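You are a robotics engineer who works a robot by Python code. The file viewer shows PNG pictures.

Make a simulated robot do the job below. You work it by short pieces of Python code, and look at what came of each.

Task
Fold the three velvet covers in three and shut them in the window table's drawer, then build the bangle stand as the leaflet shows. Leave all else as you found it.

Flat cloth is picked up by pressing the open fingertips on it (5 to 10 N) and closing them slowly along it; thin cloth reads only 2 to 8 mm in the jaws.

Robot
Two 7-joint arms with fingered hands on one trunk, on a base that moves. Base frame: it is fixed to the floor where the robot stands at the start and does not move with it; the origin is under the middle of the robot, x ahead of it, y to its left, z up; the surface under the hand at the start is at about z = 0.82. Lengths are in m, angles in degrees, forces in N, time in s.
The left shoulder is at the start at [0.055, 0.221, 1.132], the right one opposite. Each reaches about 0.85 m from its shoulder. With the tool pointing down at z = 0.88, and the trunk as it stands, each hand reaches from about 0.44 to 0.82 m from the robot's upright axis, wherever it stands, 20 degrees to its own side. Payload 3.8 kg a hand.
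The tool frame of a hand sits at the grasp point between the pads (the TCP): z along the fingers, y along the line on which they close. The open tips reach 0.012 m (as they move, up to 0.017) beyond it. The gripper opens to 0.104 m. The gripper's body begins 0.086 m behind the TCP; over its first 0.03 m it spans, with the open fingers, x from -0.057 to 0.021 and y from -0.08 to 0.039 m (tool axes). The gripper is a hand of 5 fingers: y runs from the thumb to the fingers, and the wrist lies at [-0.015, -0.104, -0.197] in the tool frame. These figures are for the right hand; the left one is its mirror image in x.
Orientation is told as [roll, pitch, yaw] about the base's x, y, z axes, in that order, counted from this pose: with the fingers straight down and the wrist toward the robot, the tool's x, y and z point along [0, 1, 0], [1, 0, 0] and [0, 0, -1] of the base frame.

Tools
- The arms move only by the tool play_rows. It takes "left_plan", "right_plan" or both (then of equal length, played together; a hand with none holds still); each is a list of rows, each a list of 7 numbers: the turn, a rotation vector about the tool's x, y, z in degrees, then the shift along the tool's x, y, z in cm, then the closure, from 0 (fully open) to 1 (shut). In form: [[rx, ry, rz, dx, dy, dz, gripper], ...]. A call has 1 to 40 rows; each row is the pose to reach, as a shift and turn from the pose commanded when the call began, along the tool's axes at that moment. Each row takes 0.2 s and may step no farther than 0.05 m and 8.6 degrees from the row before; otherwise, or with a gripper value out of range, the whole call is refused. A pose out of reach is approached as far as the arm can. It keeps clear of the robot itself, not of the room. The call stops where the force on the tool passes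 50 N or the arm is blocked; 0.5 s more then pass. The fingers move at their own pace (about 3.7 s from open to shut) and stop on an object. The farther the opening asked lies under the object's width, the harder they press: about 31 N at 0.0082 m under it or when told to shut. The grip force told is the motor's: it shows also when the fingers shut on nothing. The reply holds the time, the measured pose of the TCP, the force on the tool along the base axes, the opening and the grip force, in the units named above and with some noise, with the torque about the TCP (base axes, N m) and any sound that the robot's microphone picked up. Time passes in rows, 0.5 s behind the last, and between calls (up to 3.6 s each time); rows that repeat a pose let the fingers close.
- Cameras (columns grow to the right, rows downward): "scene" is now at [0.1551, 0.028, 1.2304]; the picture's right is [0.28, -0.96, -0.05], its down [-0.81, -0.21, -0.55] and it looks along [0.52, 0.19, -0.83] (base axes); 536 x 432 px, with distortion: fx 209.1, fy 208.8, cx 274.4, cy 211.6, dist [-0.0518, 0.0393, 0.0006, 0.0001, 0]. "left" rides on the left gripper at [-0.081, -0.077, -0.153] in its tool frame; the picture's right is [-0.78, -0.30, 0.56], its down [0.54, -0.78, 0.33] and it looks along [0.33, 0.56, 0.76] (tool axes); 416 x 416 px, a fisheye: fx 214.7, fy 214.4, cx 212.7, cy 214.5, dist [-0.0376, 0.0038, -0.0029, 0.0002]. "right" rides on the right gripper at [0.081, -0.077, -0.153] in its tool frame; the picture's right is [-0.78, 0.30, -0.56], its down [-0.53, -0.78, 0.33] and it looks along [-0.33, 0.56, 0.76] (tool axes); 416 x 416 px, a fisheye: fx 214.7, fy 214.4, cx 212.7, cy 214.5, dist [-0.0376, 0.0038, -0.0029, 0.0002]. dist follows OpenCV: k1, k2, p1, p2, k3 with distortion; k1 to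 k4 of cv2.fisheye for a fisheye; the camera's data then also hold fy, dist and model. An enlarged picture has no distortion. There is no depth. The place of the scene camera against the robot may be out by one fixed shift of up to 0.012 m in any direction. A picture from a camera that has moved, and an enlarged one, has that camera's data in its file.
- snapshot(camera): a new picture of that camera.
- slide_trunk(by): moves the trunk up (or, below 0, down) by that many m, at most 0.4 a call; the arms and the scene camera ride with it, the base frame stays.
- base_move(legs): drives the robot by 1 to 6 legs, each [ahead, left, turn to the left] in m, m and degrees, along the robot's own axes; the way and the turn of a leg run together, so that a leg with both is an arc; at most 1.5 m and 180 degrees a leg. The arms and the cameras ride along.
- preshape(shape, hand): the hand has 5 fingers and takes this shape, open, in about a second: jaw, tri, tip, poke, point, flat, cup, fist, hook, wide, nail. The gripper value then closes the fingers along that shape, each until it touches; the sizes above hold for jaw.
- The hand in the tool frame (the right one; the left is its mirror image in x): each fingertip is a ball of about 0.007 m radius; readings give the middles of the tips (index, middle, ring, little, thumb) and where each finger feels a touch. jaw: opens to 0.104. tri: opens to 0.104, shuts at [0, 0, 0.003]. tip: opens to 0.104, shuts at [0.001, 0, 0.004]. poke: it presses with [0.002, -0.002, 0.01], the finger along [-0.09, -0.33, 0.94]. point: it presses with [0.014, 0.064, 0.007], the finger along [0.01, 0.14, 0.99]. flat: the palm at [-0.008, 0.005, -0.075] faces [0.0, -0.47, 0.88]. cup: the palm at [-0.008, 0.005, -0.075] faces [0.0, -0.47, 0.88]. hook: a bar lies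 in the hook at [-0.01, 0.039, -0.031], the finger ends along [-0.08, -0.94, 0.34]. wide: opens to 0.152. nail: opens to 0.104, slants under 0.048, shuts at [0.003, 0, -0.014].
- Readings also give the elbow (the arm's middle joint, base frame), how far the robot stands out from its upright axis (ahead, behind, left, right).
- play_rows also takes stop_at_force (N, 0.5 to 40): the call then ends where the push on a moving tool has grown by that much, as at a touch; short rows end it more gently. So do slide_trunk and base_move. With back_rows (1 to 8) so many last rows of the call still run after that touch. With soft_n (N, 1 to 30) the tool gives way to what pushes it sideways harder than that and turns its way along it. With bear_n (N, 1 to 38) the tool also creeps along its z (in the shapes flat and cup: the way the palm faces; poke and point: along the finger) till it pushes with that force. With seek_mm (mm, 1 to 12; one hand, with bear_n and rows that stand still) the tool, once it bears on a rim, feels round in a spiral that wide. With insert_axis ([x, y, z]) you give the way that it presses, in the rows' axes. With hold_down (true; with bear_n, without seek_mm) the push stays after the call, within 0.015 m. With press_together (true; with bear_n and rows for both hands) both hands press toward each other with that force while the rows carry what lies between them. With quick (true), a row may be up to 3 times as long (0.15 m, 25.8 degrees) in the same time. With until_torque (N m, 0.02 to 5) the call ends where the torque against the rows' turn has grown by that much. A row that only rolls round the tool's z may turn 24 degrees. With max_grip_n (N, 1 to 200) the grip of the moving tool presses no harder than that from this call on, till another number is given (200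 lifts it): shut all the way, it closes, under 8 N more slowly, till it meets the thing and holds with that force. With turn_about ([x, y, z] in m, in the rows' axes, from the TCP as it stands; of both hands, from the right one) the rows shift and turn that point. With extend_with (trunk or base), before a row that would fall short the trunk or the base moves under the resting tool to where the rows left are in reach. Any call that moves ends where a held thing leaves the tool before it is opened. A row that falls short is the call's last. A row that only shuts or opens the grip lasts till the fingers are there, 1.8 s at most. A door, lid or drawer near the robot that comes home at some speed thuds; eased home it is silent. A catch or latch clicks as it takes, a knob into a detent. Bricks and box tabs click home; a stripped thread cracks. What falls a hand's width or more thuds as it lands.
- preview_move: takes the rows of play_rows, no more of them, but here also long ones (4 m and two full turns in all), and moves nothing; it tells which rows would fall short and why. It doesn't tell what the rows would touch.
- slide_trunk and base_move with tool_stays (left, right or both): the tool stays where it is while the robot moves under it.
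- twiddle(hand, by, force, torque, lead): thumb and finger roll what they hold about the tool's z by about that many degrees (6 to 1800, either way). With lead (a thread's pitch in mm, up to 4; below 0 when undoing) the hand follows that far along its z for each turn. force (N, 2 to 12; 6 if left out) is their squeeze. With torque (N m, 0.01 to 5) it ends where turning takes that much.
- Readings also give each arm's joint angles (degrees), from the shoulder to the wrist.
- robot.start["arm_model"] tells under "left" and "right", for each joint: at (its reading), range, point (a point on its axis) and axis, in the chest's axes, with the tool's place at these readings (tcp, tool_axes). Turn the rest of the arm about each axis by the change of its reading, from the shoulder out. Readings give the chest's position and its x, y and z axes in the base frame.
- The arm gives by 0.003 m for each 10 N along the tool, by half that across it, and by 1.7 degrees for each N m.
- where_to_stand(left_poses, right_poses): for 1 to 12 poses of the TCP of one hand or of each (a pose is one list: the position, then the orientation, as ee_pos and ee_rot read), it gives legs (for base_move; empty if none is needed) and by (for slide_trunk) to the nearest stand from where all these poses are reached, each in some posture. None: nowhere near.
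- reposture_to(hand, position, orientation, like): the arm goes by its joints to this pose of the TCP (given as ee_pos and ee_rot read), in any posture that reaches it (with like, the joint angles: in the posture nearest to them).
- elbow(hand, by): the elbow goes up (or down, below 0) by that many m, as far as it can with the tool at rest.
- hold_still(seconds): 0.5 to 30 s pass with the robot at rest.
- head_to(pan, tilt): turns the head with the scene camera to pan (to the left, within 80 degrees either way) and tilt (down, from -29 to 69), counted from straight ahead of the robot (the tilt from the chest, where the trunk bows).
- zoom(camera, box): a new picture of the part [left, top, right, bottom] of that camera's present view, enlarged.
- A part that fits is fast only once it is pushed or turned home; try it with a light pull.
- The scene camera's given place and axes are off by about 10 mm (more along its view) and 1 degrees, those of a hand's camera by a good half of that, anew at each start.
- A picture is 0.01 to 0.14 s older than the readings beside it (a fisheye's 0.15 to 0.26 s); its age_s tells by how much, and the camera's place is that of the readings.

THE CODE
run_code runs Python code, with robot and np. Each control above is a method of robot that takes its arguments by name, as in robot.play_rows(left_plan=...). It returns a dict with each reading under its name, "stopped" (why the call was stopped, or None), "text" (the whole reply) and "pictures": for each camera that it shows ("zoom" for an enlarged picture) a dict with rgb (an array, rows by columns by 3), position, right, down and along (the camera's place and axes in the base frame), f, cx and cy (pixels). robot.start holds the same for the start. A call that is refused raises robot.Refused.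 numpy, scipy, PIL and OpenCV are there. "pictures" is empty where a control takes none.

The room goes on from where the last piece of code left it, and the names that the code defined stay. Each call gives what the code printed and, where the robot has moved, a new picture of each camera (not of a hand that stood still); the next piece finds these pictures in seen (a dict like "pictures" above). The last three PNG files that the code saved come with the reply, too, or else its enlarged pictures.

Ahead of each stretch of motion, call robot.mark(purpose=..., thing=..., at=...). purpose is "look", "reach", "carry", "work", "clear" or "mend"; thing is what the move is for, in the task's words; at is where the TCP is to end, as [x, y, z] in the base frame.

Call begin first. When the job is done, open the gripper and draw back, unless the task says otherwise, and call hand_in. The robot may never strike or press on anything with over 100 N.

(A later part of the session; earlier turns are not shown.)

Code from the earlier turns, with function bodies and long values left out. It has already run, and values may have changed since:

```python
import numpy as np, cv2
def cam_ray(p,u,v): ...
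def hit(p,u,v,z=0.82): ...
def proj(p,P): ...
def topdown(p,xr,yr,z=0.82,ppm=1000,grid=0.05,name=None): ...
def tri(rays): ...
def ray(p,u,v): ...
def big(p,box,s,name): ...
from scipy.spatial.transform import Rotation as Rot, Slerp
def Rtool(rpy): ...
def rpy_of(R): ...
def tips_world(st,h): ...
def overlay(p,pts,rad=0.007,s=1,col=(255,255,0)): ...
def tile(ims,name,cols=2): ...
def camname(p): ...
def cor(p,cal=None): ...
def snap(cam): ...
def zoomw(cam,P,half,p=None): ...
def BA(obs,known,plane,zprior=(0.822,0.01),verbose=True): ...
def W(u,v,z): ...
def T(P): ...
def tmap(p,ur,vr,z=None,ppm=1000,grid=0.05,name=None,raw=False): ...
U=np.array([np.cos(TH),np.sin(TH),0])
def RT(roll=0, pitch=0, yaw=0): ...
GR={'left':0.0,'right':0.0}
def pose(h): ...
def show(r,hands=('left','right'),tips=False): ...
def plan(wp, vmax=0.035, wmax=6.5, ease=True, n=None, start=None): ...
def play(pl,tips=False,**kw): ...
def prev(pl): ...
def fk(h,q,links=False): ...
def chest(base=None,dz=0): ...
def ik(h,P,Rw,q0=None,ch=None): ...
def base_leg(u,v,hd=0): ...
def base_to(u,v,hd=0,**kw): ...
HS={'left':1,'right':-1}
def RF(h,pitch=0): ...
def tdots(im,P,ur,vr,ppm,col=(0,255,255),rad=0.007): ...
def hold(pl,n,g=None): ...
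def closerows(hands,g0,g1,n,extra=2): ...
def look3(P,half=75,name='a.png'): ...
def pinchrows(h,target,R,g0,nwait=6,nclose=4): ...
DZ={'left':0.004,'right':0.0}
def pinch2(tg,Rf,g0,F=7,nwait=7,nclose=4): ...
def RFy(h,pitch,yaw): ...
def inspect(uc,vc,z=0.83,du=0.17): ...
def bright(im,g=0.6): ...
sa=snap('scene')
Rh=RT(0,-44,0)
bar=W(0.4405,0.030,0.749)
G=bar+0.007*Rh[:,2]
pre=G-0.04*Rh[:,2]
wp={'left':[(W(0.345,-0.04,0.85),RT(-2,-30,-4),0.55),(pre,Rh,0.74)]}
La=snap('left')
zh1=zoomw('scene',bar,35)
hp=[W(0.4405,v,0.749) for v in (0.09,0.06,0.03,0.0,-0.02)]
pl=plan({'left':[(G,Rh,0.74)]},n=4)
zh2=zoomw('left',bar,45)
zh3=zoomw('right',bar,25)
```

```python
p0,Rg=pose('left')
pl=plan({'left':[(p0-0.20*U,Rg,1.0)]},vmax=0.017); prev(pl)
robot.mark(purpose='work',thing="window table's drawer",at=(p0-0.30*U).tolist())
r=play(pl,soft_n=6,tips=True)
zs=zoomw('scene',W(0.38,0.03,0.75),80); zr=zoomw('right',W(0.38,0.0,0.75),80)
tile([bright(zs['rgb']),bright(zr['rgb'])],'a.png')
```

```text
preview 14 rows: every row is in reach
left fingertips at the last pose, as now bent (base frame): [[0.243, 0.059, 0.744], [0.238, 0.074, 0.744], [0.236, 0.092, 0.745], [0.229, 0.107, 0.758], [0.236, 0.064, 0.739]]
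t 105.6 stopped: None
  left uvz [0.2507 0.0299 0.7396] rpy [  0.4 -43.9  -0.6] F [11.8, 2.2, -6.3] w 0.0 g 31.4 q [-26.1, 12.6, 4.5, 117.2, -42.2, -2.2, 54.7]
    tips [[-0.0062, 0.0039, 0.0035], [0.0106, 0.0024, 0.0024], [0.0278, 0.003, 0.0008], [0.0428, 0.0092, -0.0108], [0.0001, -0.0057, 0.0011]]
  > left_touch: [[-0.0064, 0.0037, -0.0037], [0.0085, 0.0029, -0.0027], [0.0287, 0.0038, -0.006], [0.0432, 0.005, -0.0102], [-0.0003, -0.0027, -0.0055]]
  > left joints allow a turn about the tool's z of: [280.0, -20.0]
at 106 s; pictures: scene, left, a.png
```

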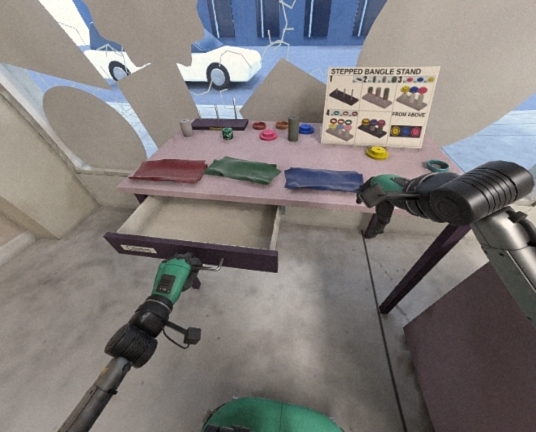

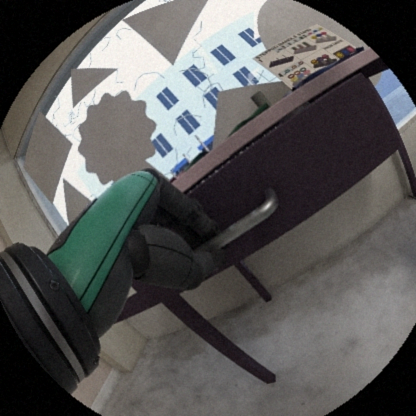

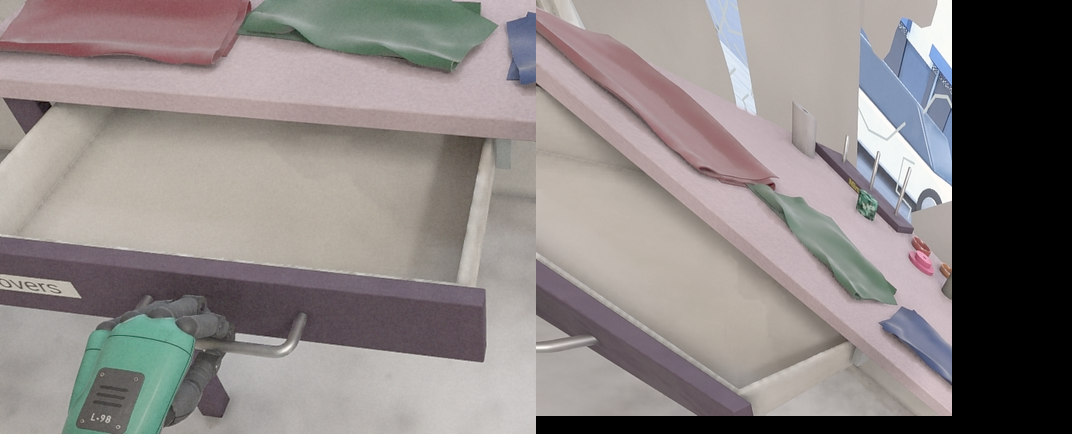

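```python
p0,Rg=pose('left')
pl=plan({'left':[(p0-0.14*U+[0,0,0.001],Rg,1.0)]},vmax=0.012,ease=False); prev(pl)
r=play(pl,soft_n=6,stop_at_force=10,tips=True)
print(r['left_elbow'],r['stands out'])
zs=zoomw('scene',W(0.33,0.03,0.75),100); zr=zoomw('right',W(0.35,0.0,0.75),90)
tile([bright(zs['rgb']),bright(zr['rgb'])],'a.png')
```

```text
preview 12 rows: every row is in reach
left fingertips at the last pose, as now bent (base frame): [[0.106, 0.038, 0.745], [0.101, 0.053, 0.744], [0.099, 0.071, 0.745], [0.092, 0.085, 0.758], [0.098, 0.042, 0.739]]
t 111.8 stopped: None
  left uvz [0.1139 0.0294 0.7381] rpy [  0.2 -45.   -2.4] F [18.9, 3.9, -6.0] w 0.0 g 31.1 q [-50.1, -5.5, 14.5, 125.7, -40.9, 22.5, 44.8]
    tips [[-0.0061, 0.0049, 0.0044], [0.0106, 0.0024, 0.0024], [0.0278, 0.003, 0.0008], [0.0432, 0.0076, -0.0115], [-0.0003, -0.004, 0.0028]]
  > left_touch: [[-0.0067, 0.0049, -0.0038], [0.0085, 0.0033, -0.0033], [0.0285, 0.0041, -0.006], [0.0421, 0.004, -0.0094], [-0.0013, -0.0025, -0.005]]
  > left joints allow a turn about the tool's z of: [220.0, 0.0]
[-0.3699, -0.094, 0.9581] [0.58, 0.39, 0.36, 0.44]
at 112 s; pictures: scene, left, a.png
```

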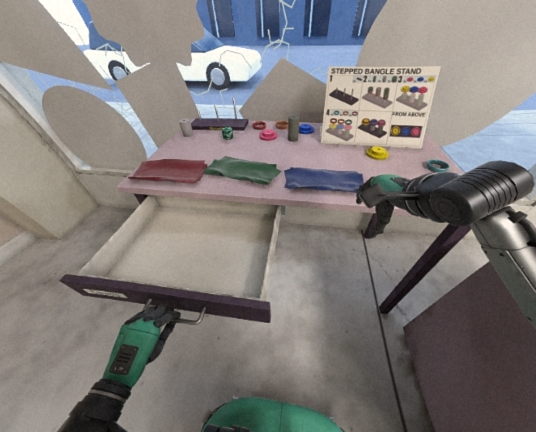

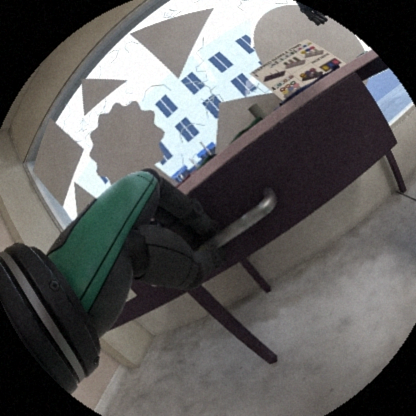

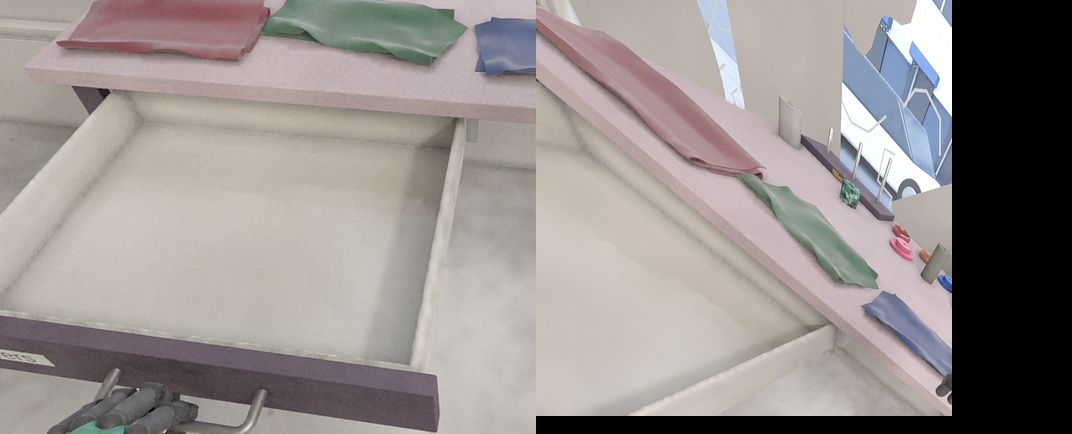

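```python
X,e=tri([ray(cor(zs),143,123),ray(cor(zr),54,152)]); print('back-left floor',T(X),e)
def hitu(p,px,py,u):
    o,d=ray(cor(p),px,py); o=T(o); d=T(d); return o+d*(u-o[0])/d[0]
def hitv(p,px,py,v):
    o,d=ray(cor(p),px,py); o=T(o); d=T(d); return o+d*(v-o[1])/d[1]
sa=snap('scene'); zd1=zoomw('scene',W(0.16,-0.17,0.76),30,sa); zd2=zoomw('scene',W(0.47,-0.15,0.75),30,sa); zd3=zoomw('scene',W(0.47,0.22,0.75),30,sa); zd4=zoomw('scene',W(0.18,0.22,0.76),40,sa)
tile([bright(z['rgb']) for z in (zd3,zd2,zd4,zd1)],'a.png')
print(hitu(zs,437,376,0.142),hitu(zs,437,432,0.142))
```

```text
back-left floor [0.4799 0.2775 0.732 ] [0.00414660122129748, 0.00414660122129741]
[ 0.142  -0.1935  0.8406] [ 0.142  -0.1896  0.719 ]
at 112 s; pictures: a.png
```

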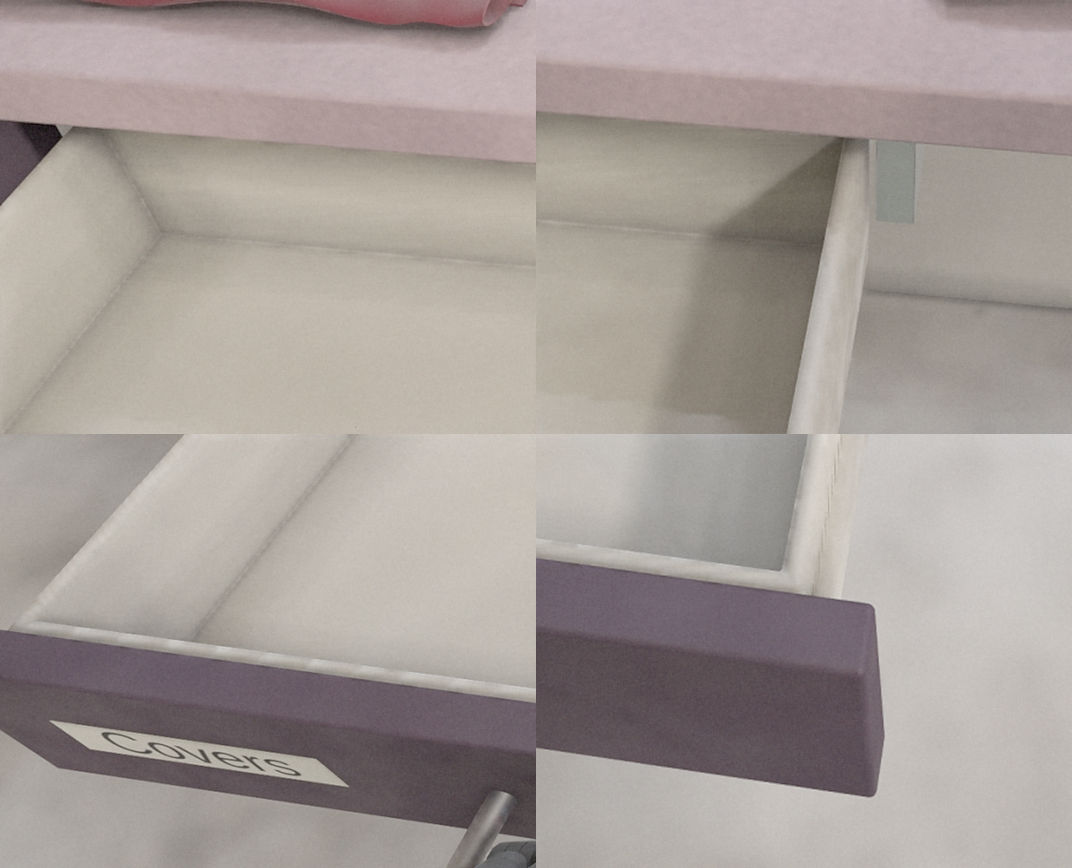

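```python
for uu in (0.135,0.142,0.15):
    print(uu,hitu(zd1,330,235,uu),hitu(zd1,340,361,uu),hitu(zd4,500,797-434,uu))
zt=0.795
print('back top of panel',T(hit(cor(zd1),338,170,zt)))
for zt in (0.775,0.785):
    print(zt,'inner FR',T(hit(cor(zd1),246,137,zt)),'inner FL',T(hit(cor(zd4),38,623-434,zt)),'inner BL',T(hit(cor(zd3),103,128,zt)),'outer R',T(hit(cor(zd2),868-536,140,zt)),'inner R',T(hit(cor(zd2),843-536,140,zt)))
for zf in (0.705,0.715,0.725):
    print(zf,'floor BL',T(hit(cor(zd3),163,234,zf)),'floor L near',T(hit(cor(zd4),195,640-434,zf)),'back R',T(hit(cor(zd2),820-536,244,zf)))
```

```text
0.135 [ 0.135  -0.1921  0.8243] [ 0.135  -0.1917  0.742 ] [0.135  0.0851 0.7788]
0.142 [ 0.142  -0.1903  0.8051] [ 0.142  -0.1898  0.7191] [0.142  0.0995 0.7575]
0.15 [ 0.15   -0.1882  0.7832] [ 0.15   -0.1878  0.6929] [0.15   0.116  0.7332]
back top of panel [ 0.161  -0.1888  0.795 ]
0.775 inner FR [ 0.1742 -0.1622  0.775 ] inner FL [0.1743 0.3009 0.775 ] inner BL [0.4921 0.2951 0.775 ] outer R [ 0.4908 -0.1719  0.775 ] inner R [ 0.4897 -0.1626  0.775 ]
0.785 inner FR [ 0.1701 -0.1636  0.785 ] inner FL [0.1702 0.2896 0.785 ] inner BL [0.4812 0.284  0.785 ] outer R [ 0.48   -0.1732  0.785 ] inner R [ 0.4789 -0.1641  0.785 ]
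0.705 floor BL [0.5021 0.3049 0.705 ] floor L near [0.2047 0.3052 0.705 ] back R [ 0.5024 -0.1511  0.705 ]
0.715 floor BL [0.4924 0.295  0.715 ] floor L near [0.2005 0.2953 0.715 ] back R [ 0.4928 -0.1526  0.715 ]
0.725 floor BL [0.4828 0.285  0.725 ] floor L near [0.1964 0.2854 0.725 ] back R [ 0.4831 -0.1541  0.725 ]
at 112 s; pictures: none, as the robot has not moved
```

```python
p0,Rg=pose('left')
robot.mark(purpose='clear',thing="window table's drawer",at=(p0-0.035*Rg[:,2]).tolist())
pl={'left_plan':[[0,0,0,0.0,-0.3,0.2,0.72]]}
r=play(pl)
def tcp_for_fingers(F,R,g): # TCP that puts the middle of the fingertips at F
    return F-R@np.array([0,0.104*(1-g)/2+0.007,0.004])
g0=0.30; vb={'left':-0.228,'right':-0.408}
p0,Rg=pose('left')
RD={h:RF(h,3) for h in HS}
tg={h:tcp_for_fingers(W(0.577,vb[h],0.853+DZ[h]),RD[h],g0) for h in HS}
pr,Rr=pose('right')
wp={'left':[(p0-0.035*Rg[:,2],RT(0,-42,-2),0.70),(W(0.10,0.01,0.85),RT(-1,-28,-5),0.55),(W(0.30,-0.11,0.90),RF('left',-12),0.40),(W(0.47,-0.21,0.885),RF('left',-1),g0),(tg['left'],RD['left'],g0)],
    'right':[(pr,Rr,g0),(pr,Rr,g0),(W(0.38,-0.395,0.915),RF('right',-7),g0),(W(0.48,-0.41,0.885),RF('right',0),g0),(tg['right'],RD['right'],g0)]}
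pl=plan(wp); prev(pl)
```

```text
t 112.4 stopped: None
  left uvz [0.1104 0.0288 0.738 ] rpy [ -0.  -45.1  -2.1] F [13.0, 2.8, -3.9] w 0.0024 g 0.0 q [-50.5, -5.2, 14.3, 125.6, -39.3, 22.7, 43.7]
  > left_touch: [[-0.0069, 0.0093, -0.0037], [0.0104, 0.0071, -0.0021], [0.029, 0.0076, -0.0027], [0.0429, 0.0074, -0.0092], -]
  > left joints allow a turn about the tool's z of: [220.0, -10.0]
preview 21 rows: left hand would fall short: row 4, 5, 6, 7, 8, 9, 10, 11, 12, 13, 14, 15, 16, 17, 18, 19, 20 (row 4: joint 1, 4 at its end (1 is at the shoulder); short by 0.038 m and 6.0 degrees; another posture of the arm reaches the last pose; with extend_with the robot looks for a place from which the rows are in reach)
left fingertips at the last pose, as now bent (base frame): [[0.571, -0.145, 0.859], [0.57, -0.128, 0.857], [0.571, -0.111, 0.858], [0.575, -0.095, 0.87], [0.544, -0.139, 0.861]]
right fingertips at the last pose, as now bent (base frame): [[0.627, -0.315, 0.856], [0.632, -0.331, 0.854], [0.639, -0.347, 0.856], [0.645, -0.36, 0.87], [0.546, -0.346, 0.86]]
at 113 s; pictures: scene, right, left
```

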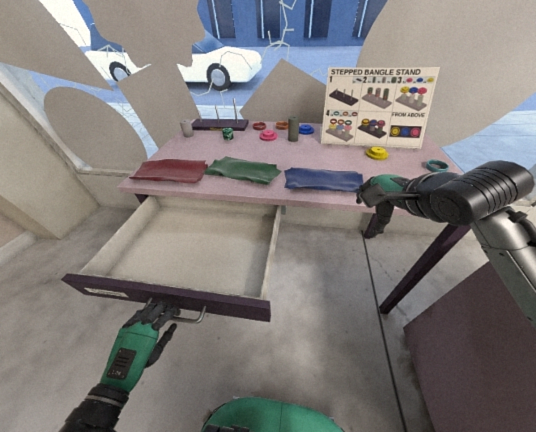

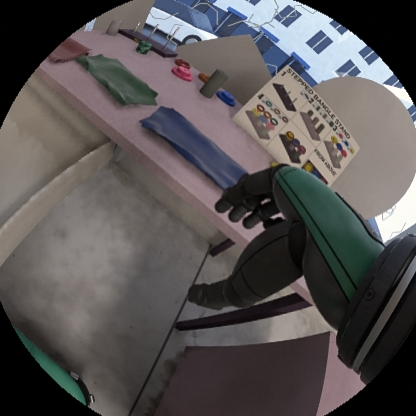

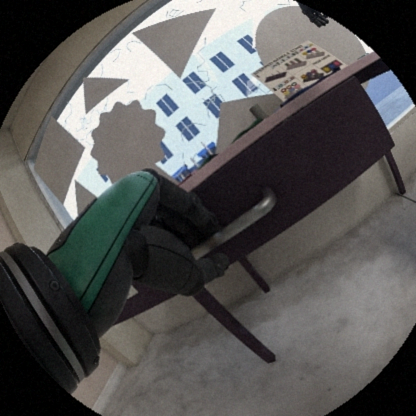

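```python
def mk(mid):
    wl=[(p0-0.033*Rg[:,2],Rg,0.70)]+mid+[(W(0.47,-0.20,0.885),RF('left',-3),g0),(tg['left'],RD['left'],g0)]
    wr=[(pr,Rr,g0)]*(len(mid))+[(W(0.38,-0.395,0.915),RF('right',-7),g0),(W(0.48,-0.41,0.885),RF('right',0),g0),(tg['right'],RD['right'],g0)]
    return plan({'left':wl,'right':wr})
cands=[[(W(0.105,0.05,0.825),RT(0,-54,-5),0.65),(W(0.22,0.04,0.855),RT(-3,-45,-10),0.55),(W(0.35,-0.07,0.88),RF('left',-22),0.40)],
[(W(0.105,0.08,0.825),RT(-5,-48,-5),0.65),(W(0.22,0.07,0.855),RT(-8,-38,-10),0.55),(W(0.35,-0.06,0.88),RF('left',-20),0.40)],
[(W(0.105,0.03,0.825),RT(0,-58,0),0.65),(W(0.22,0.02,0.855),RT(0,-50,0),0.55),(W(0.35,-0.07,0.88),RF('left',-25),0.40)]]
pls=[mk(c) for c in cands]
for pl in pls: prev(pl)
```

```text
preview 21 rows: every row is in reach
left fingertips at the last pose, as now bent (base frame): [[0.579, -0.145, 0.859], [0.579, -0.128, 0.858], [0.579, -0.111, 0.86], [0.581, -0.095, 0.87], [0.536, -0.139, 0.861]]
right fingertips at the last pose, as now bent (base frame): [[0.627, -0.315, 0.856], [0.632, -0.331, 0.854], [0.639, -0.347, 0.856], [0.645, -0.36, 0.87], [0.546, -0.346, 0.86]]
preview 22 rows: every row is in reach
left fingertips at the last pose, as now bent (base frame): [[0.579, -0.145, 0.859], [0.579, -0.128, 0.858], [0.579, -0.111, 0.86], [0.581, -0.095, 0.87], [0.536, -0.139, 0.861]]
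right fingertips at the last pose, as now bent (base frame): [[0.627, -0.315, 0.856], [0.632, -0.331, 0.854], [0.639, -0.347, 0.856], [0.645, -0.36, 0.87], [0.546, -0.346, 0.86]]
preview 21 rows: every row is in reach
left fingertips at the last pose, as now bent (base frame): [[0.579, -0.145, 0.859], [0.579, -0.128, 0.858], [0.579, -0.111, 0.86], [0.581, -0.095, 0.87], [0.536, -0.139, 0.861]]
right fingertips at the last pose, as now bent (base frame): [[0.627, -0.315, 0.856], [0.632, -0.331, 0.854], [0.639, -0.347, 0.856], [0.645, -0.36, 0.87], [0.546, -0.346, 0.86]]
at 113 s; pictures: scene
```

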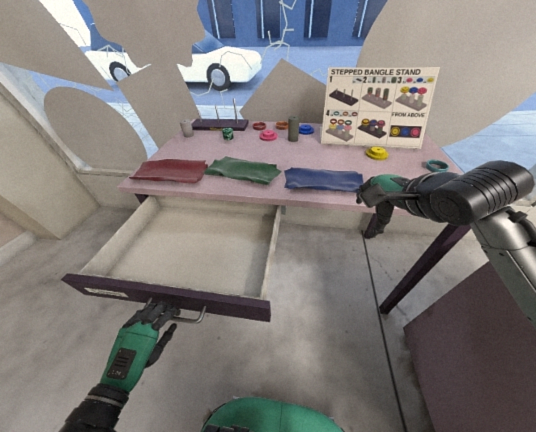

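```python
robot.mark(purpose='reach',thing='blue velvet cover',at=tg['right'].tolist())
r=play(pls[0],tips=True)
zl,zr,zs=inspect(0.57,-0.315)
```

```text
t 117.7 stopped: None
  left uvz [ 0.5298 -0.2189  0.8623] rpy [-4.2  3.1 -8.8] F [-0.2, 0.2, 0.0] w 0.0728 g 0.0 q [77.4, -2.6, -40.6, 36.0, 30.4, -62.7, 19.0]
    tips [[-0.0063, 0.0423, 0.0044], [0.0106, 0.0428, 0.0039], [0.0277, 0.0437, 0.0005], [0.0422, 0.0458, -0.0134], [0.0007, -0.0443, 0.0036]]
  right uvz [ 0.5336 -0.4156  0.8609] rpy [3.7 2.7 9.1] F [-0.2, 0.1, -0.2] w 0.0742 g 0.1 q [69.4, 11.6, -25.8, 47.9, 31.2, -67.9, 2.9]
    tips [[0.0058, 0.0422, 0.0044], [-0.0109, 0.0436, 0.0031], [-0.0284, 0.0435, 0.002], [-0.0426, 0.0465, -0.0145], [-0.0006, -0.0445, 0.0024]]
  > left joints allow a turn about the tool's z of: [20.0, -30.0]
  > right joints allow a turn about the tool's z of: [60.0, -30.0]
at 118 s; pictures: scene, right, left, a.png, b.png
```

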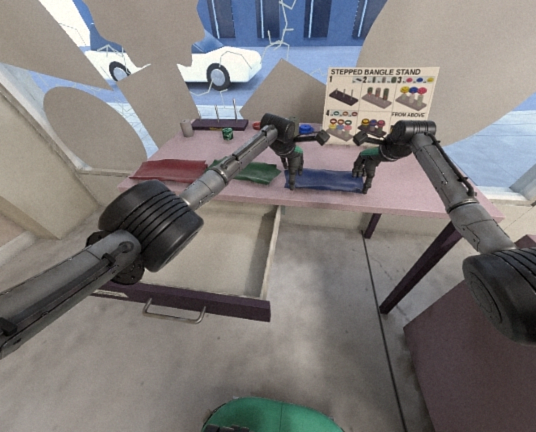

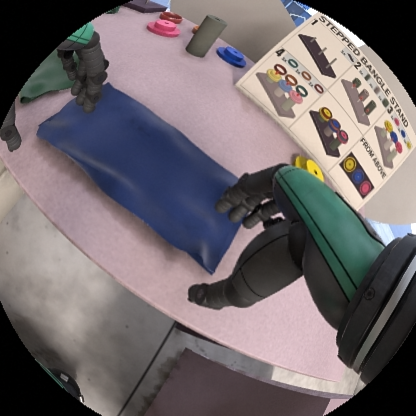

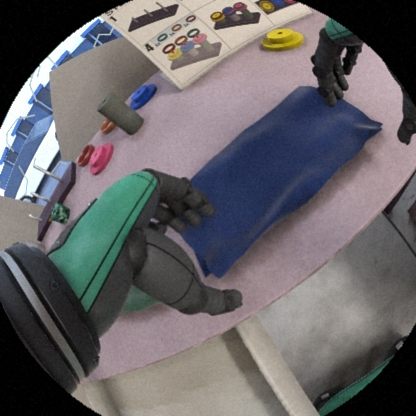

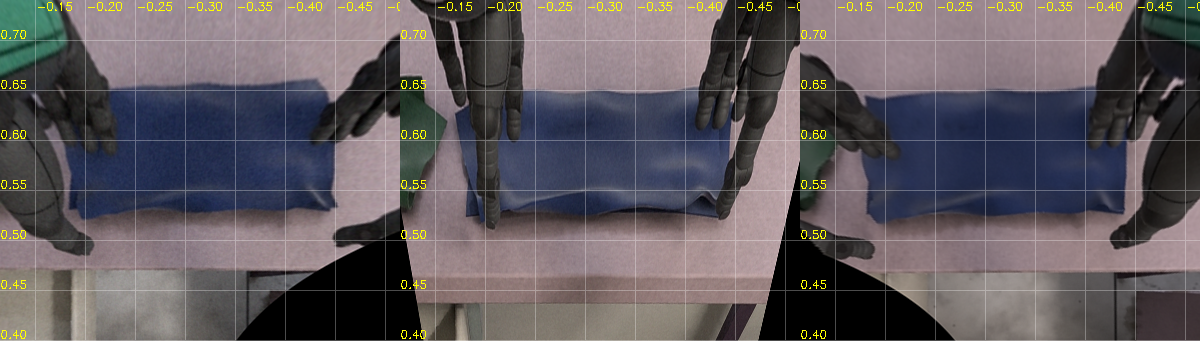

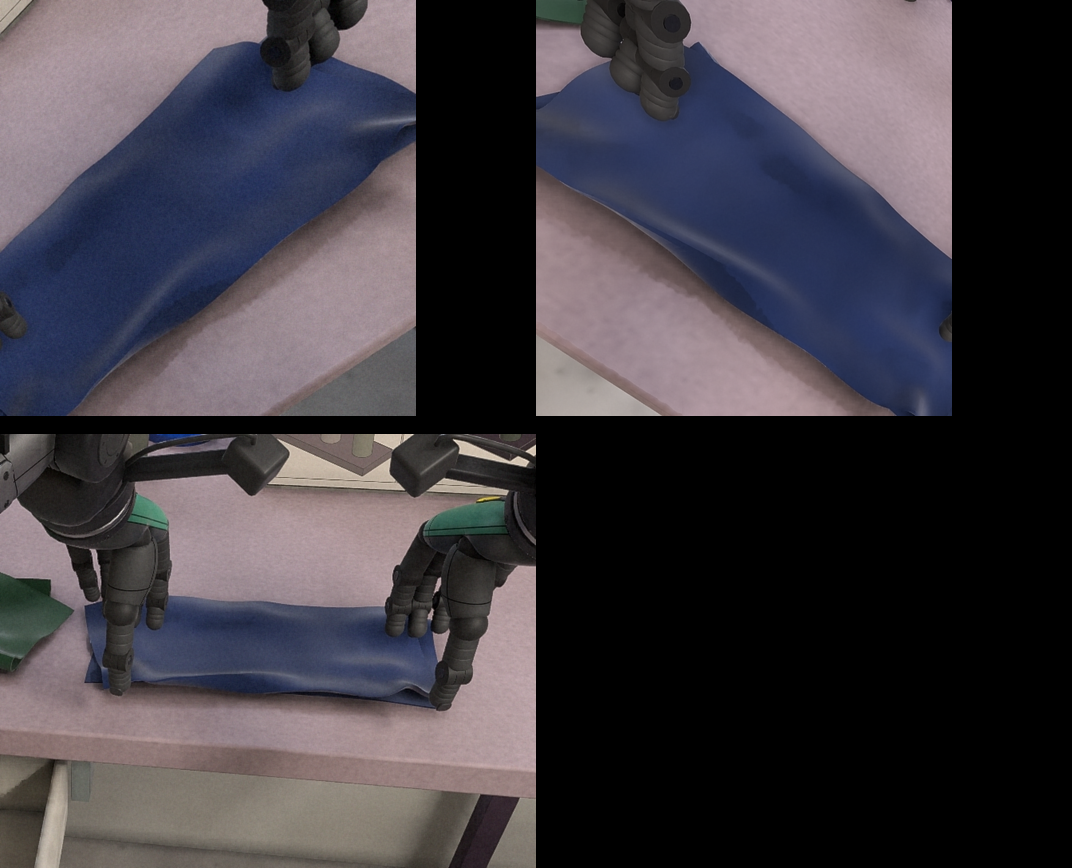

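```python
def chain(parts):
    # parts: list of (waypoints, kwargs, rows to hold after); joined into one call from the present pose
    out={}; st={}; G0=dict(GR)
    for wp,kw,nh in parts:
        pl=plan(wp,start=st or None,**kw)
        for h in wp:
            pb,Rb=pose(h); ps,Rs_=st.get(h,(pb,Rb)); rows=[]
            for row in pl[h+'_plan']+[pl[h+'_plan'][-1]]*nh:
                P=ps+Rs_@np.array(row[3:6])/100; Rm=Rs_@Rot.from_rotvec(np.radians(row[:3])).as_matrix()
                rows.append(np.round(list(np.degrees(Rot.from_matrix(Rb.T@Rm).as_rotvec()))+list((P-pb)@Rb*100)+[row[6]],4).tolist())
            out.setdefault(h+'_plan',[]).extend(rows); st[h]=(P,Rm); GR[h]=rows[-1][6]
    GR.update(G0); return out
vb={'left':-0.229,'right':-0.403}
a={h:[(tcp_for_fingers(W(0.577,vb[h],0.842+DZ[h]),RD[h],g0),RD[h],g0)] for h in HS}
b={h:[(tcp_for_fingers(W(0.552,vb[h],0.842+DZ[h]),RD[h],g0),RD[h],g0)] for h in HS}
pl=chain([(a,dict(n=2),5),(b,dict(n=4),0)])
robot.mark(purpose='work',thing='blue velvet cover',at=W(0.44,-0.41,0.83).tolist())
r=play(pl,bear_n=3,tips=True)
zl,zr,zs=inspect(0.57,-0.315)
```

```text
t 120.4 stopped: None
  left uvz [ 0.5093 -0.2226  0.8411] rpy [-3.8  2.6 -8.7] F [0.7, 0.7, 3.3] w 0.0735 g 0.0 q [70.6, 0.7, -41.9, 47.4, 27.4, -65.1, 23.3]
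    tips [[-0.0063, 0.0423, 0.0044], [0.0111, 0.0449, 0.0043], [0.0277, 0.0437, 0.0005], [0.0422, 0.0458, -0.0134], [0.0007, -0.0443, 0.0036]]
  right uvz [ 0.509  -0.4093  0.8374] rpy [4.2 2.7 8.8] F [1.3, 0.3, 3.1] w 0.0749 g 0.1 q [61.7, 13.9, -25.6, 58.5, 30.1, -69.2, 6.6]
    tips [[0.0058, 0.0422, 0.0044], [-0.0098, 0.0434, 0.0035], [-0.0284, 0.0435, 0.002], [-0.0426, 0.0465, -0.0145], [-0.0006, -0.0445, 0.0024]]
  > left joints allow a turn about the tool's z of: [40.0, -40.0]
  > right joints allow a turn about the tool's z of: [70.0, -40.0]
at 120 s; pictures: scene, right, left, a.png, b.png
```

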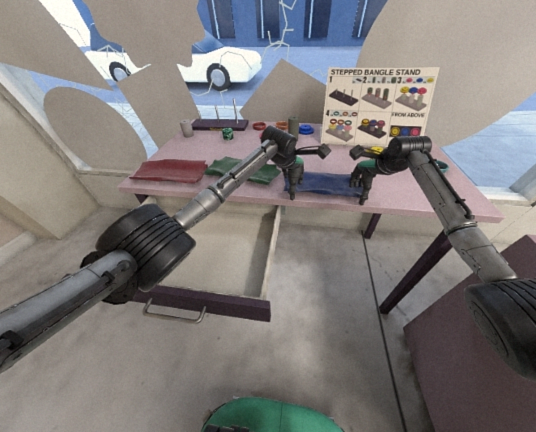

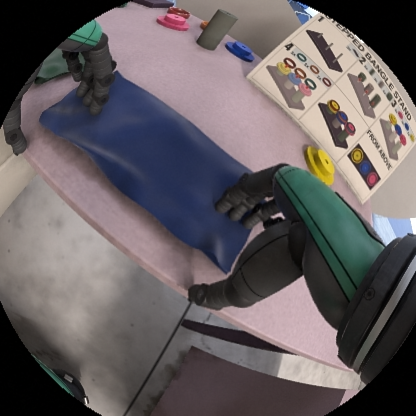

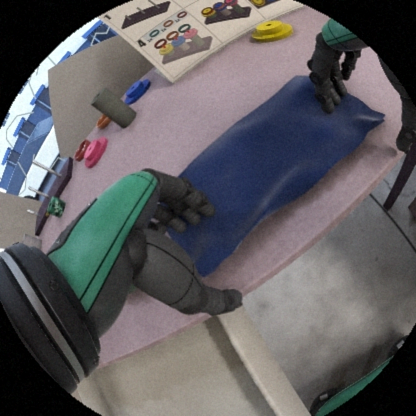

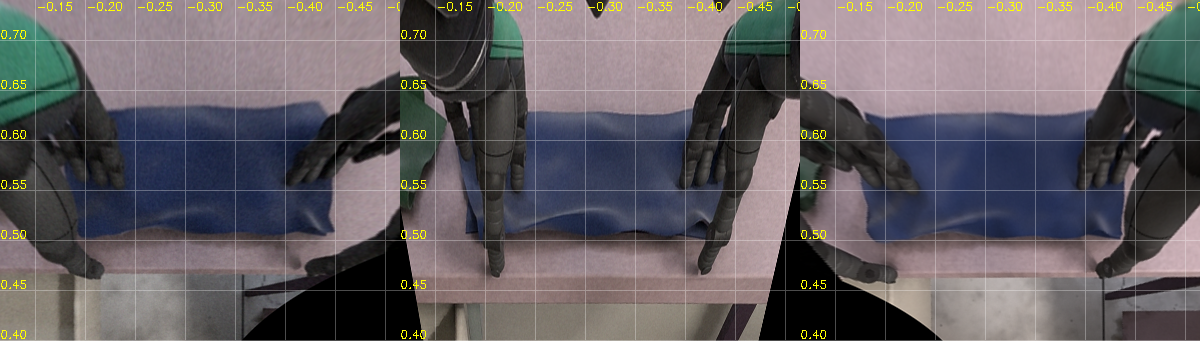

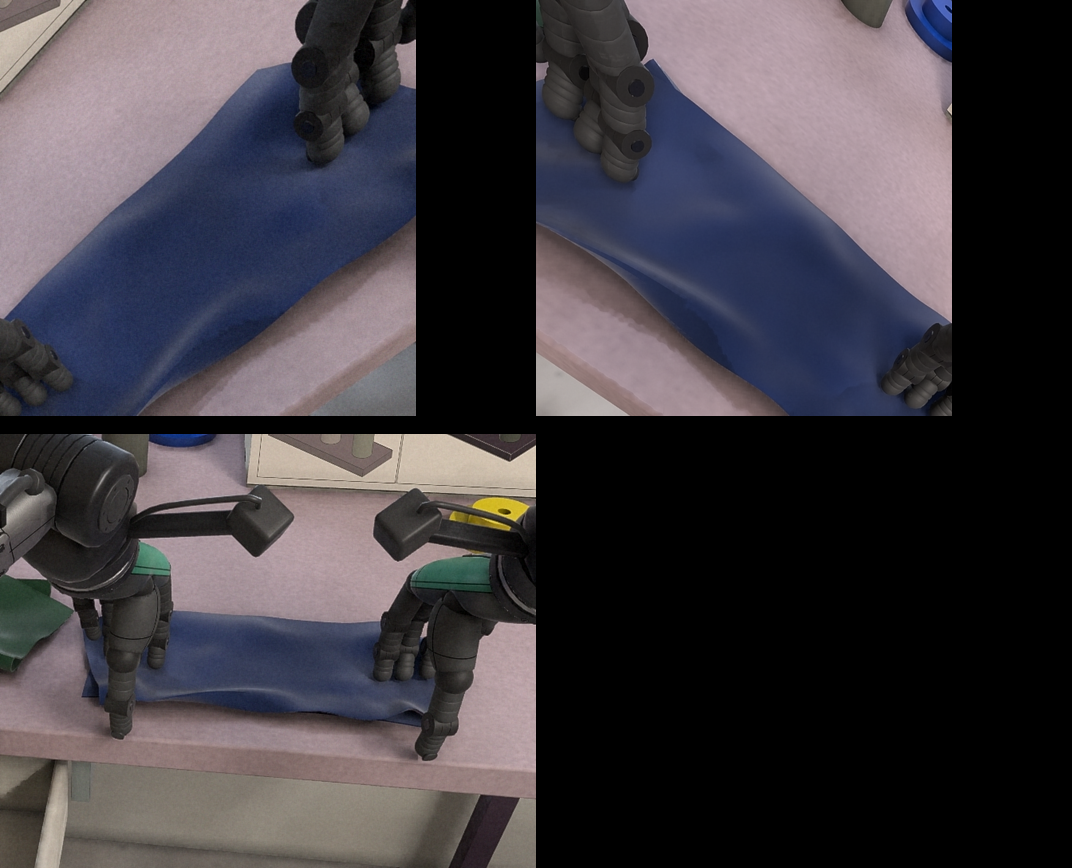

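```python
def fingers_now(h):
    p,Rm=pose(h); return p+Rm@np.array([0,0.104*(1-GR[h])/2+0.007,0.004])
Fz={h:fingers_now(h)[2] for h in HS}; print(Fz,[T(fingers_now(h)) for h in HS])
wp={h:[(tcp_for_fingers(W(0.530,vb[h],Fz[h]),RF(h,1),g0),RF(h,1),g0),(tcp_for_fingers(W(0.485,vb[h],Fz[h]),RF(h,-16),g0),RF(h,-16),g0)] for h in HS}
pl=plan(wp,vmax=0.012,wmax=3.5)
r=play(pl,bear_n=3,tips=True)
zl,zr,zs=inspect(0.50,-0.315)
print([T(fingers_now(h)) for h in HS])
```

```text
{'left': np.float64(0.8355980291672876), 'right': np.float64(0.8319006751723292)} [array([ 0.552 , -0.2294,  0.8356]), array([ 0.5516, -0.4024,  0.8319])]
t 122.7 stopped: None
  left uvz [ 0.4426 -0.222   0.8267] rpy [ -4.2 -15.7  -9. ] F [-0.2, 0.4, 0.2] w 0.0728 g 0.1 q [48.1, 15.5, -46.0, 88.2, 7.3, -61.3, 40.2]
    tips [[-0.0063, 0.0423, 0.0044], [0.0119, 0.0431, 0.0031], [0.0277, 0.0437, 0.0005], [0.0422, 0.0458, -0.0134], [0.0007, -0.0443, 0.0036]]
  right uvz [ 0.4429 -0.4095  0.8222] rpy [  4.  -15.9   8.9] F [0.5, 0.1, 1.3] w 0.0749 g 0.0 q [34.3, 24.2, -22.7, 95.3, 19.5, -57.2, 17.0]
    tips [[0.0058, 0.0422, 0.0044], [-0.0111, 0.0445, 0.0041], [-0.0284, 0.0435, 0.002], [-0.0426, 0.0465, -0.0145], [-0.0006, -0.0445, 0.0024]]
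  > left joints allow a turn about the tool's z of: [110.0, -110.0]
  > right joints allow a turn about the tool's z of: [150.0, -120.0]
[array([ 0.4848, -0.2291,  0.835 ]), array([ 0.4851, -0.4025,  0.8305])]
at 123 s; pictures: scene, right, left, a.png, b.png
```

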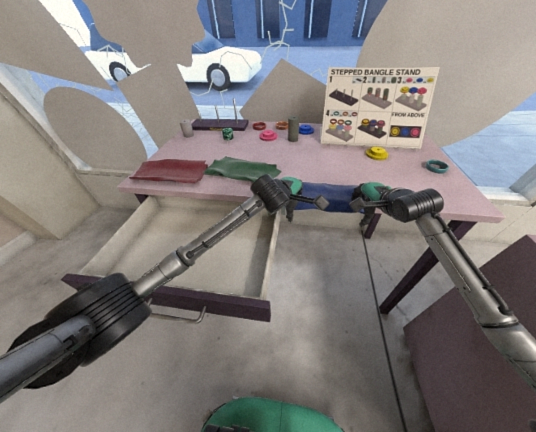

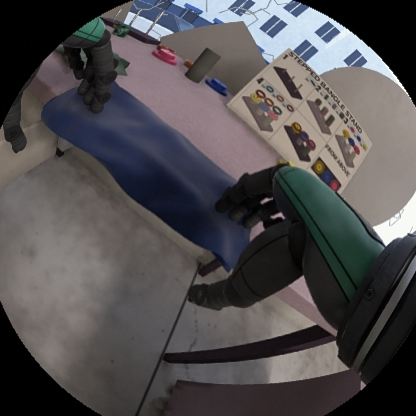

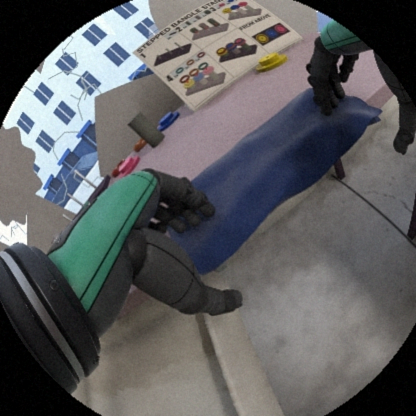

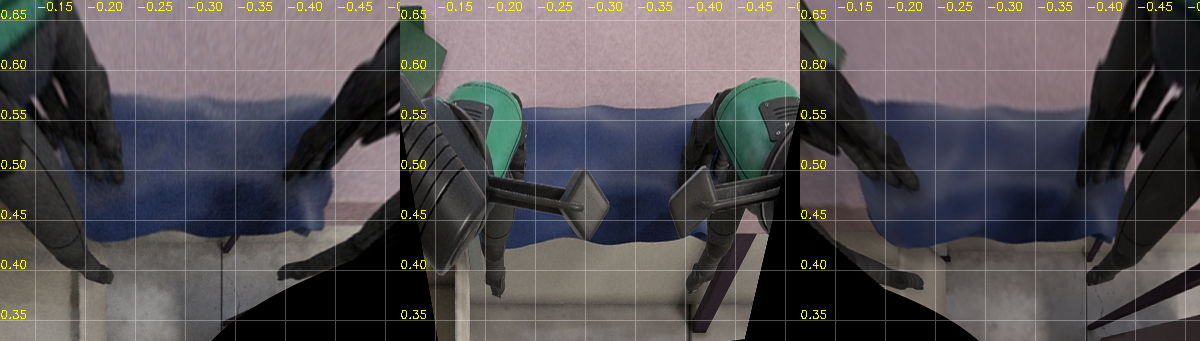

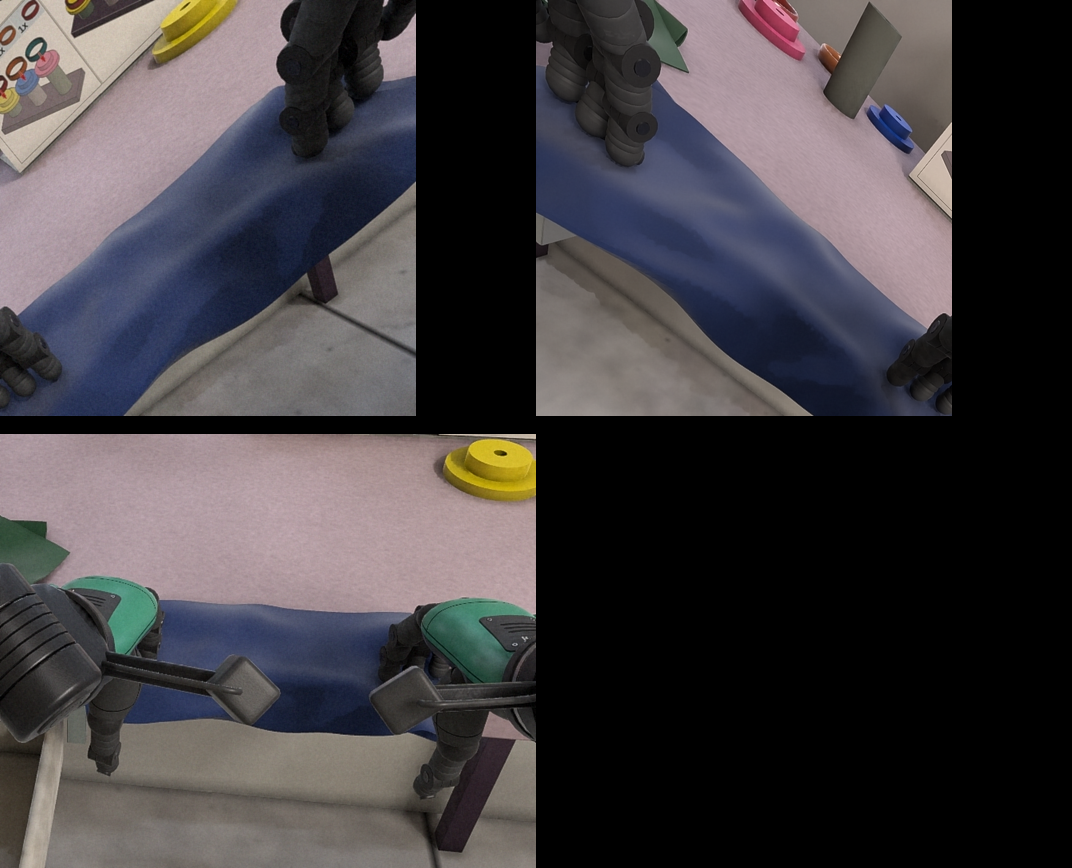

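```python
def edge_grasp(vb,Fz,uf=0.487,yaw=0):
    def wpF(u,dz,pi,g): return {h:[(tcp_for_fingers(W(u,vb[h],Fz[h]+dz),RF(h,pi),g),RF(h,pi),g)] for h in HS}
    A=wpF(uf,0.004,-49,0.47); B=wpF(uf-0.001,0.004,-49,0.68); C=wpF(0.463,0.008,-46,0.94)
    pl=chain([(A,dict(n=6,ease=False),0),(B,dict(n=4,ease=False),0),(C,dict(n=6,ease=False),0)])
    for k in pl: pl[k]+=[pl[k][-1][:6]+[1.0]]*2
    return pl
Fz={h:fingers_now(h)[2] for h in HS}
pl=edge_grasp(vb,Fz); prev(pl)
robot.mark(purpose='reach',thing='blue velvet cover',at=W(0.455,-0.405,0.833).tolist())
r=play(pl,tips=True)
def lookpinch(P):
    zo=zoomw('left',pose('right')[0],38); zo2=zoomw('right',pose('left')[0],38); zl=zoomw('left',pose('left')[0],55); zr=zoomw('right',pose('right')[0],55)
    tile([bright(z['rgb']) for z in (zo2,zo,zl,zr)],'a.png')
lookpinch(None)
```

```text
preview 18 rows: every row is in reach
left fingertips at the last pose, as now bent (base frame): [[0.514, -0.166, 0.866], [0.515, -0.149, 0.867], [0.513, -0.133, 0.871], [0.504, -0.119, 0.882], [0.453, -0.155, 0.804]]
right fingertips at the last pose, as now bent (base frame): [[0.536, -0.317, 0.861], [0.542, -0.333, 0.863], [0.545, -0.35, 0.866], [0.54, -0.365, 0.879], [0.481, -0.345, 0.8]]
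t 127.5 stopped: None
  left uvz [ 0.4533 -0.2271  0.8383] rpy [ -4. -46.  -9.] F [-0.1, -1.0, 0.0] w 0.0007 g 31.3 q [33.8, 14.4, -44.6, 90.2, -39.9, -37.9, 63.1]
    tips [[-0.0068, 0.0072, 0.0034], [0.0093, 0.007, 0.0046], [0.0281, 0.0007, -0.0004], [0.0418, 0.0035, -0.0124], [-0.0011, -0.0069, 0.0021]]
  right uvz [ 0.4534 -0.4054  0.8331] rpy [  4.  -45.8   9. ] F [-0.1, 1.4, 1.1] w 0.0028 g 31.1 q [18.1, 16.7, -15.4, 97.4, -6.1, -20.5, 20.8]
    tips [[0.0053, 0.0079, 0.0035], [-0.0109, 0.0079, 0.0021], [-0.0281, 0.0045, 0.0009], [-0.0432, 0.0052, -0.0124], [0.0015, -0.0053, 0.0012]]
  > left_mean force: [0.16, -0.93, -0.09]
  > right_mean force: [0.11, 1.17, 0.69]
  > left joints allow a turn about the tool's z of: [330.0, -60.0]
  > right joints allow a turn about the tool's z of: [20.0, -50.0]
at 128 s; pictures: scene, right, left, a.png
```

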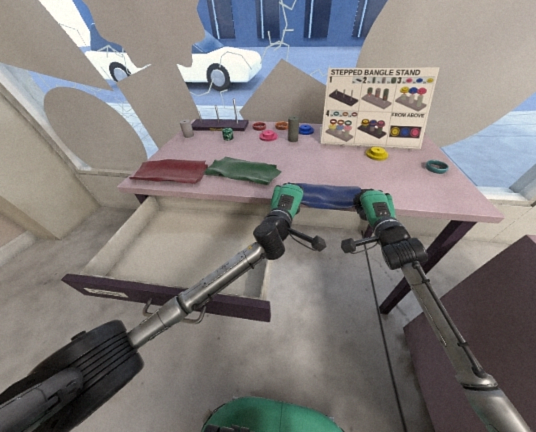

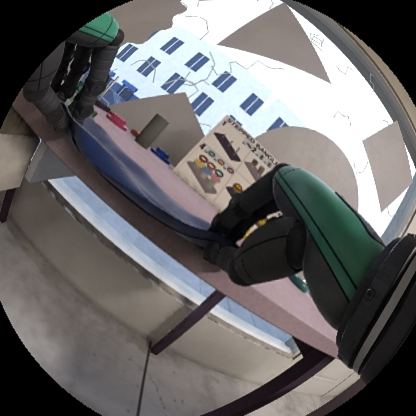

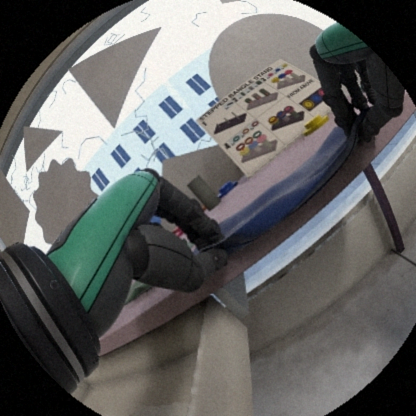

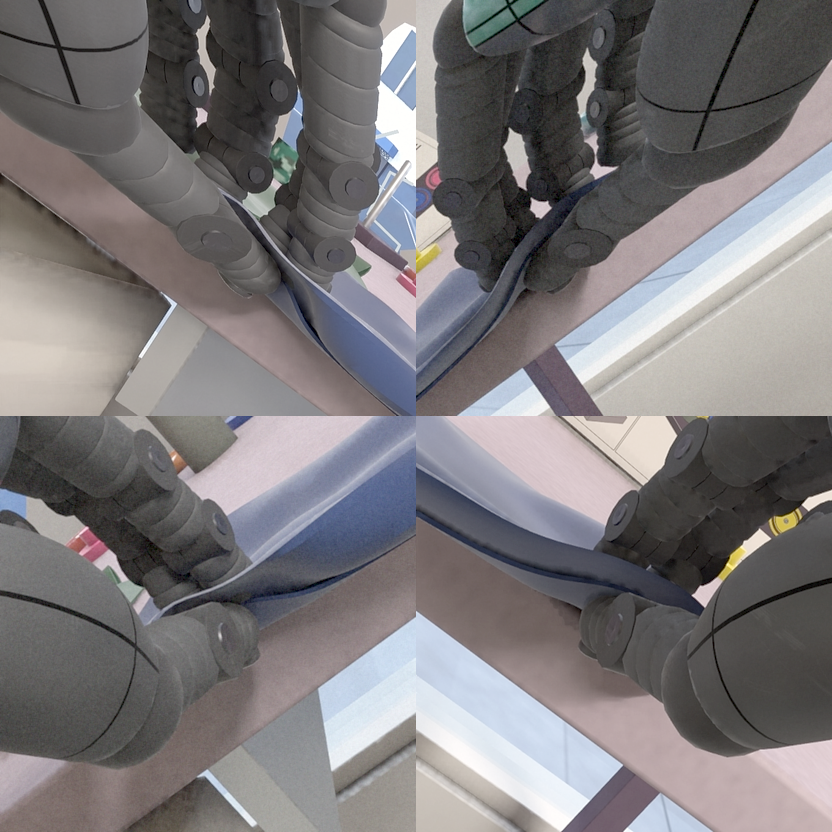

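```python
robot.mark(purpose='carry',thing='blue velvet cover',at=W(0.36,-0.03,0.74).tolist())
vl={'left':-0.2275,'right':-0.405}
wp={h:[(W(0.452,vl[h],0.885+DZ[h]),RF(h,-38),1.0),(W(0.425,vl[h],0.938+DZ[h]),RF(h,-26),1.0)] for h in HS}
r=play(plan(wp,vmax=0.016))
zs=zoomw('scene',W(0.43,-0.316,0.88),60); zl=zoomw('left',W(0.43,-0.316,0.88),80); zr=zoomw('right',W(0.43,-0.316,0.88),80)
tile([bright(z['rgb'],0.75) for z in (zl,zr,zs)],'a.png')
```

```text
t 130.8 stopped: None
  left uvz [ 0.4254 -0.2279  0.9417] rpy [ -3.9 -25.9  -9.3] F [0.1, -0.2, -0.5] w 0.0 g 30.7 q [49.2, 15.7, -42.3, 103.6, 2.1, -70.5, 38.6]
  right uvz [ 0.4247 -0.4053  0.9378] rpy [  4.2 -26.1   9.1] F [-0.3, 0.6, -0.5] w 0.0007 g 31.4 q [34.2, 25.6, -17.9, 111.7, 17.1, -64.1, 18.5]
  > left joints allow a turn about the tool's z of: [200.0, -100.0]
  > right joints allow a turn about the tool's z of: [130.0, -200.0]
at 132 s; pictures: scene, right, left, a.png
```

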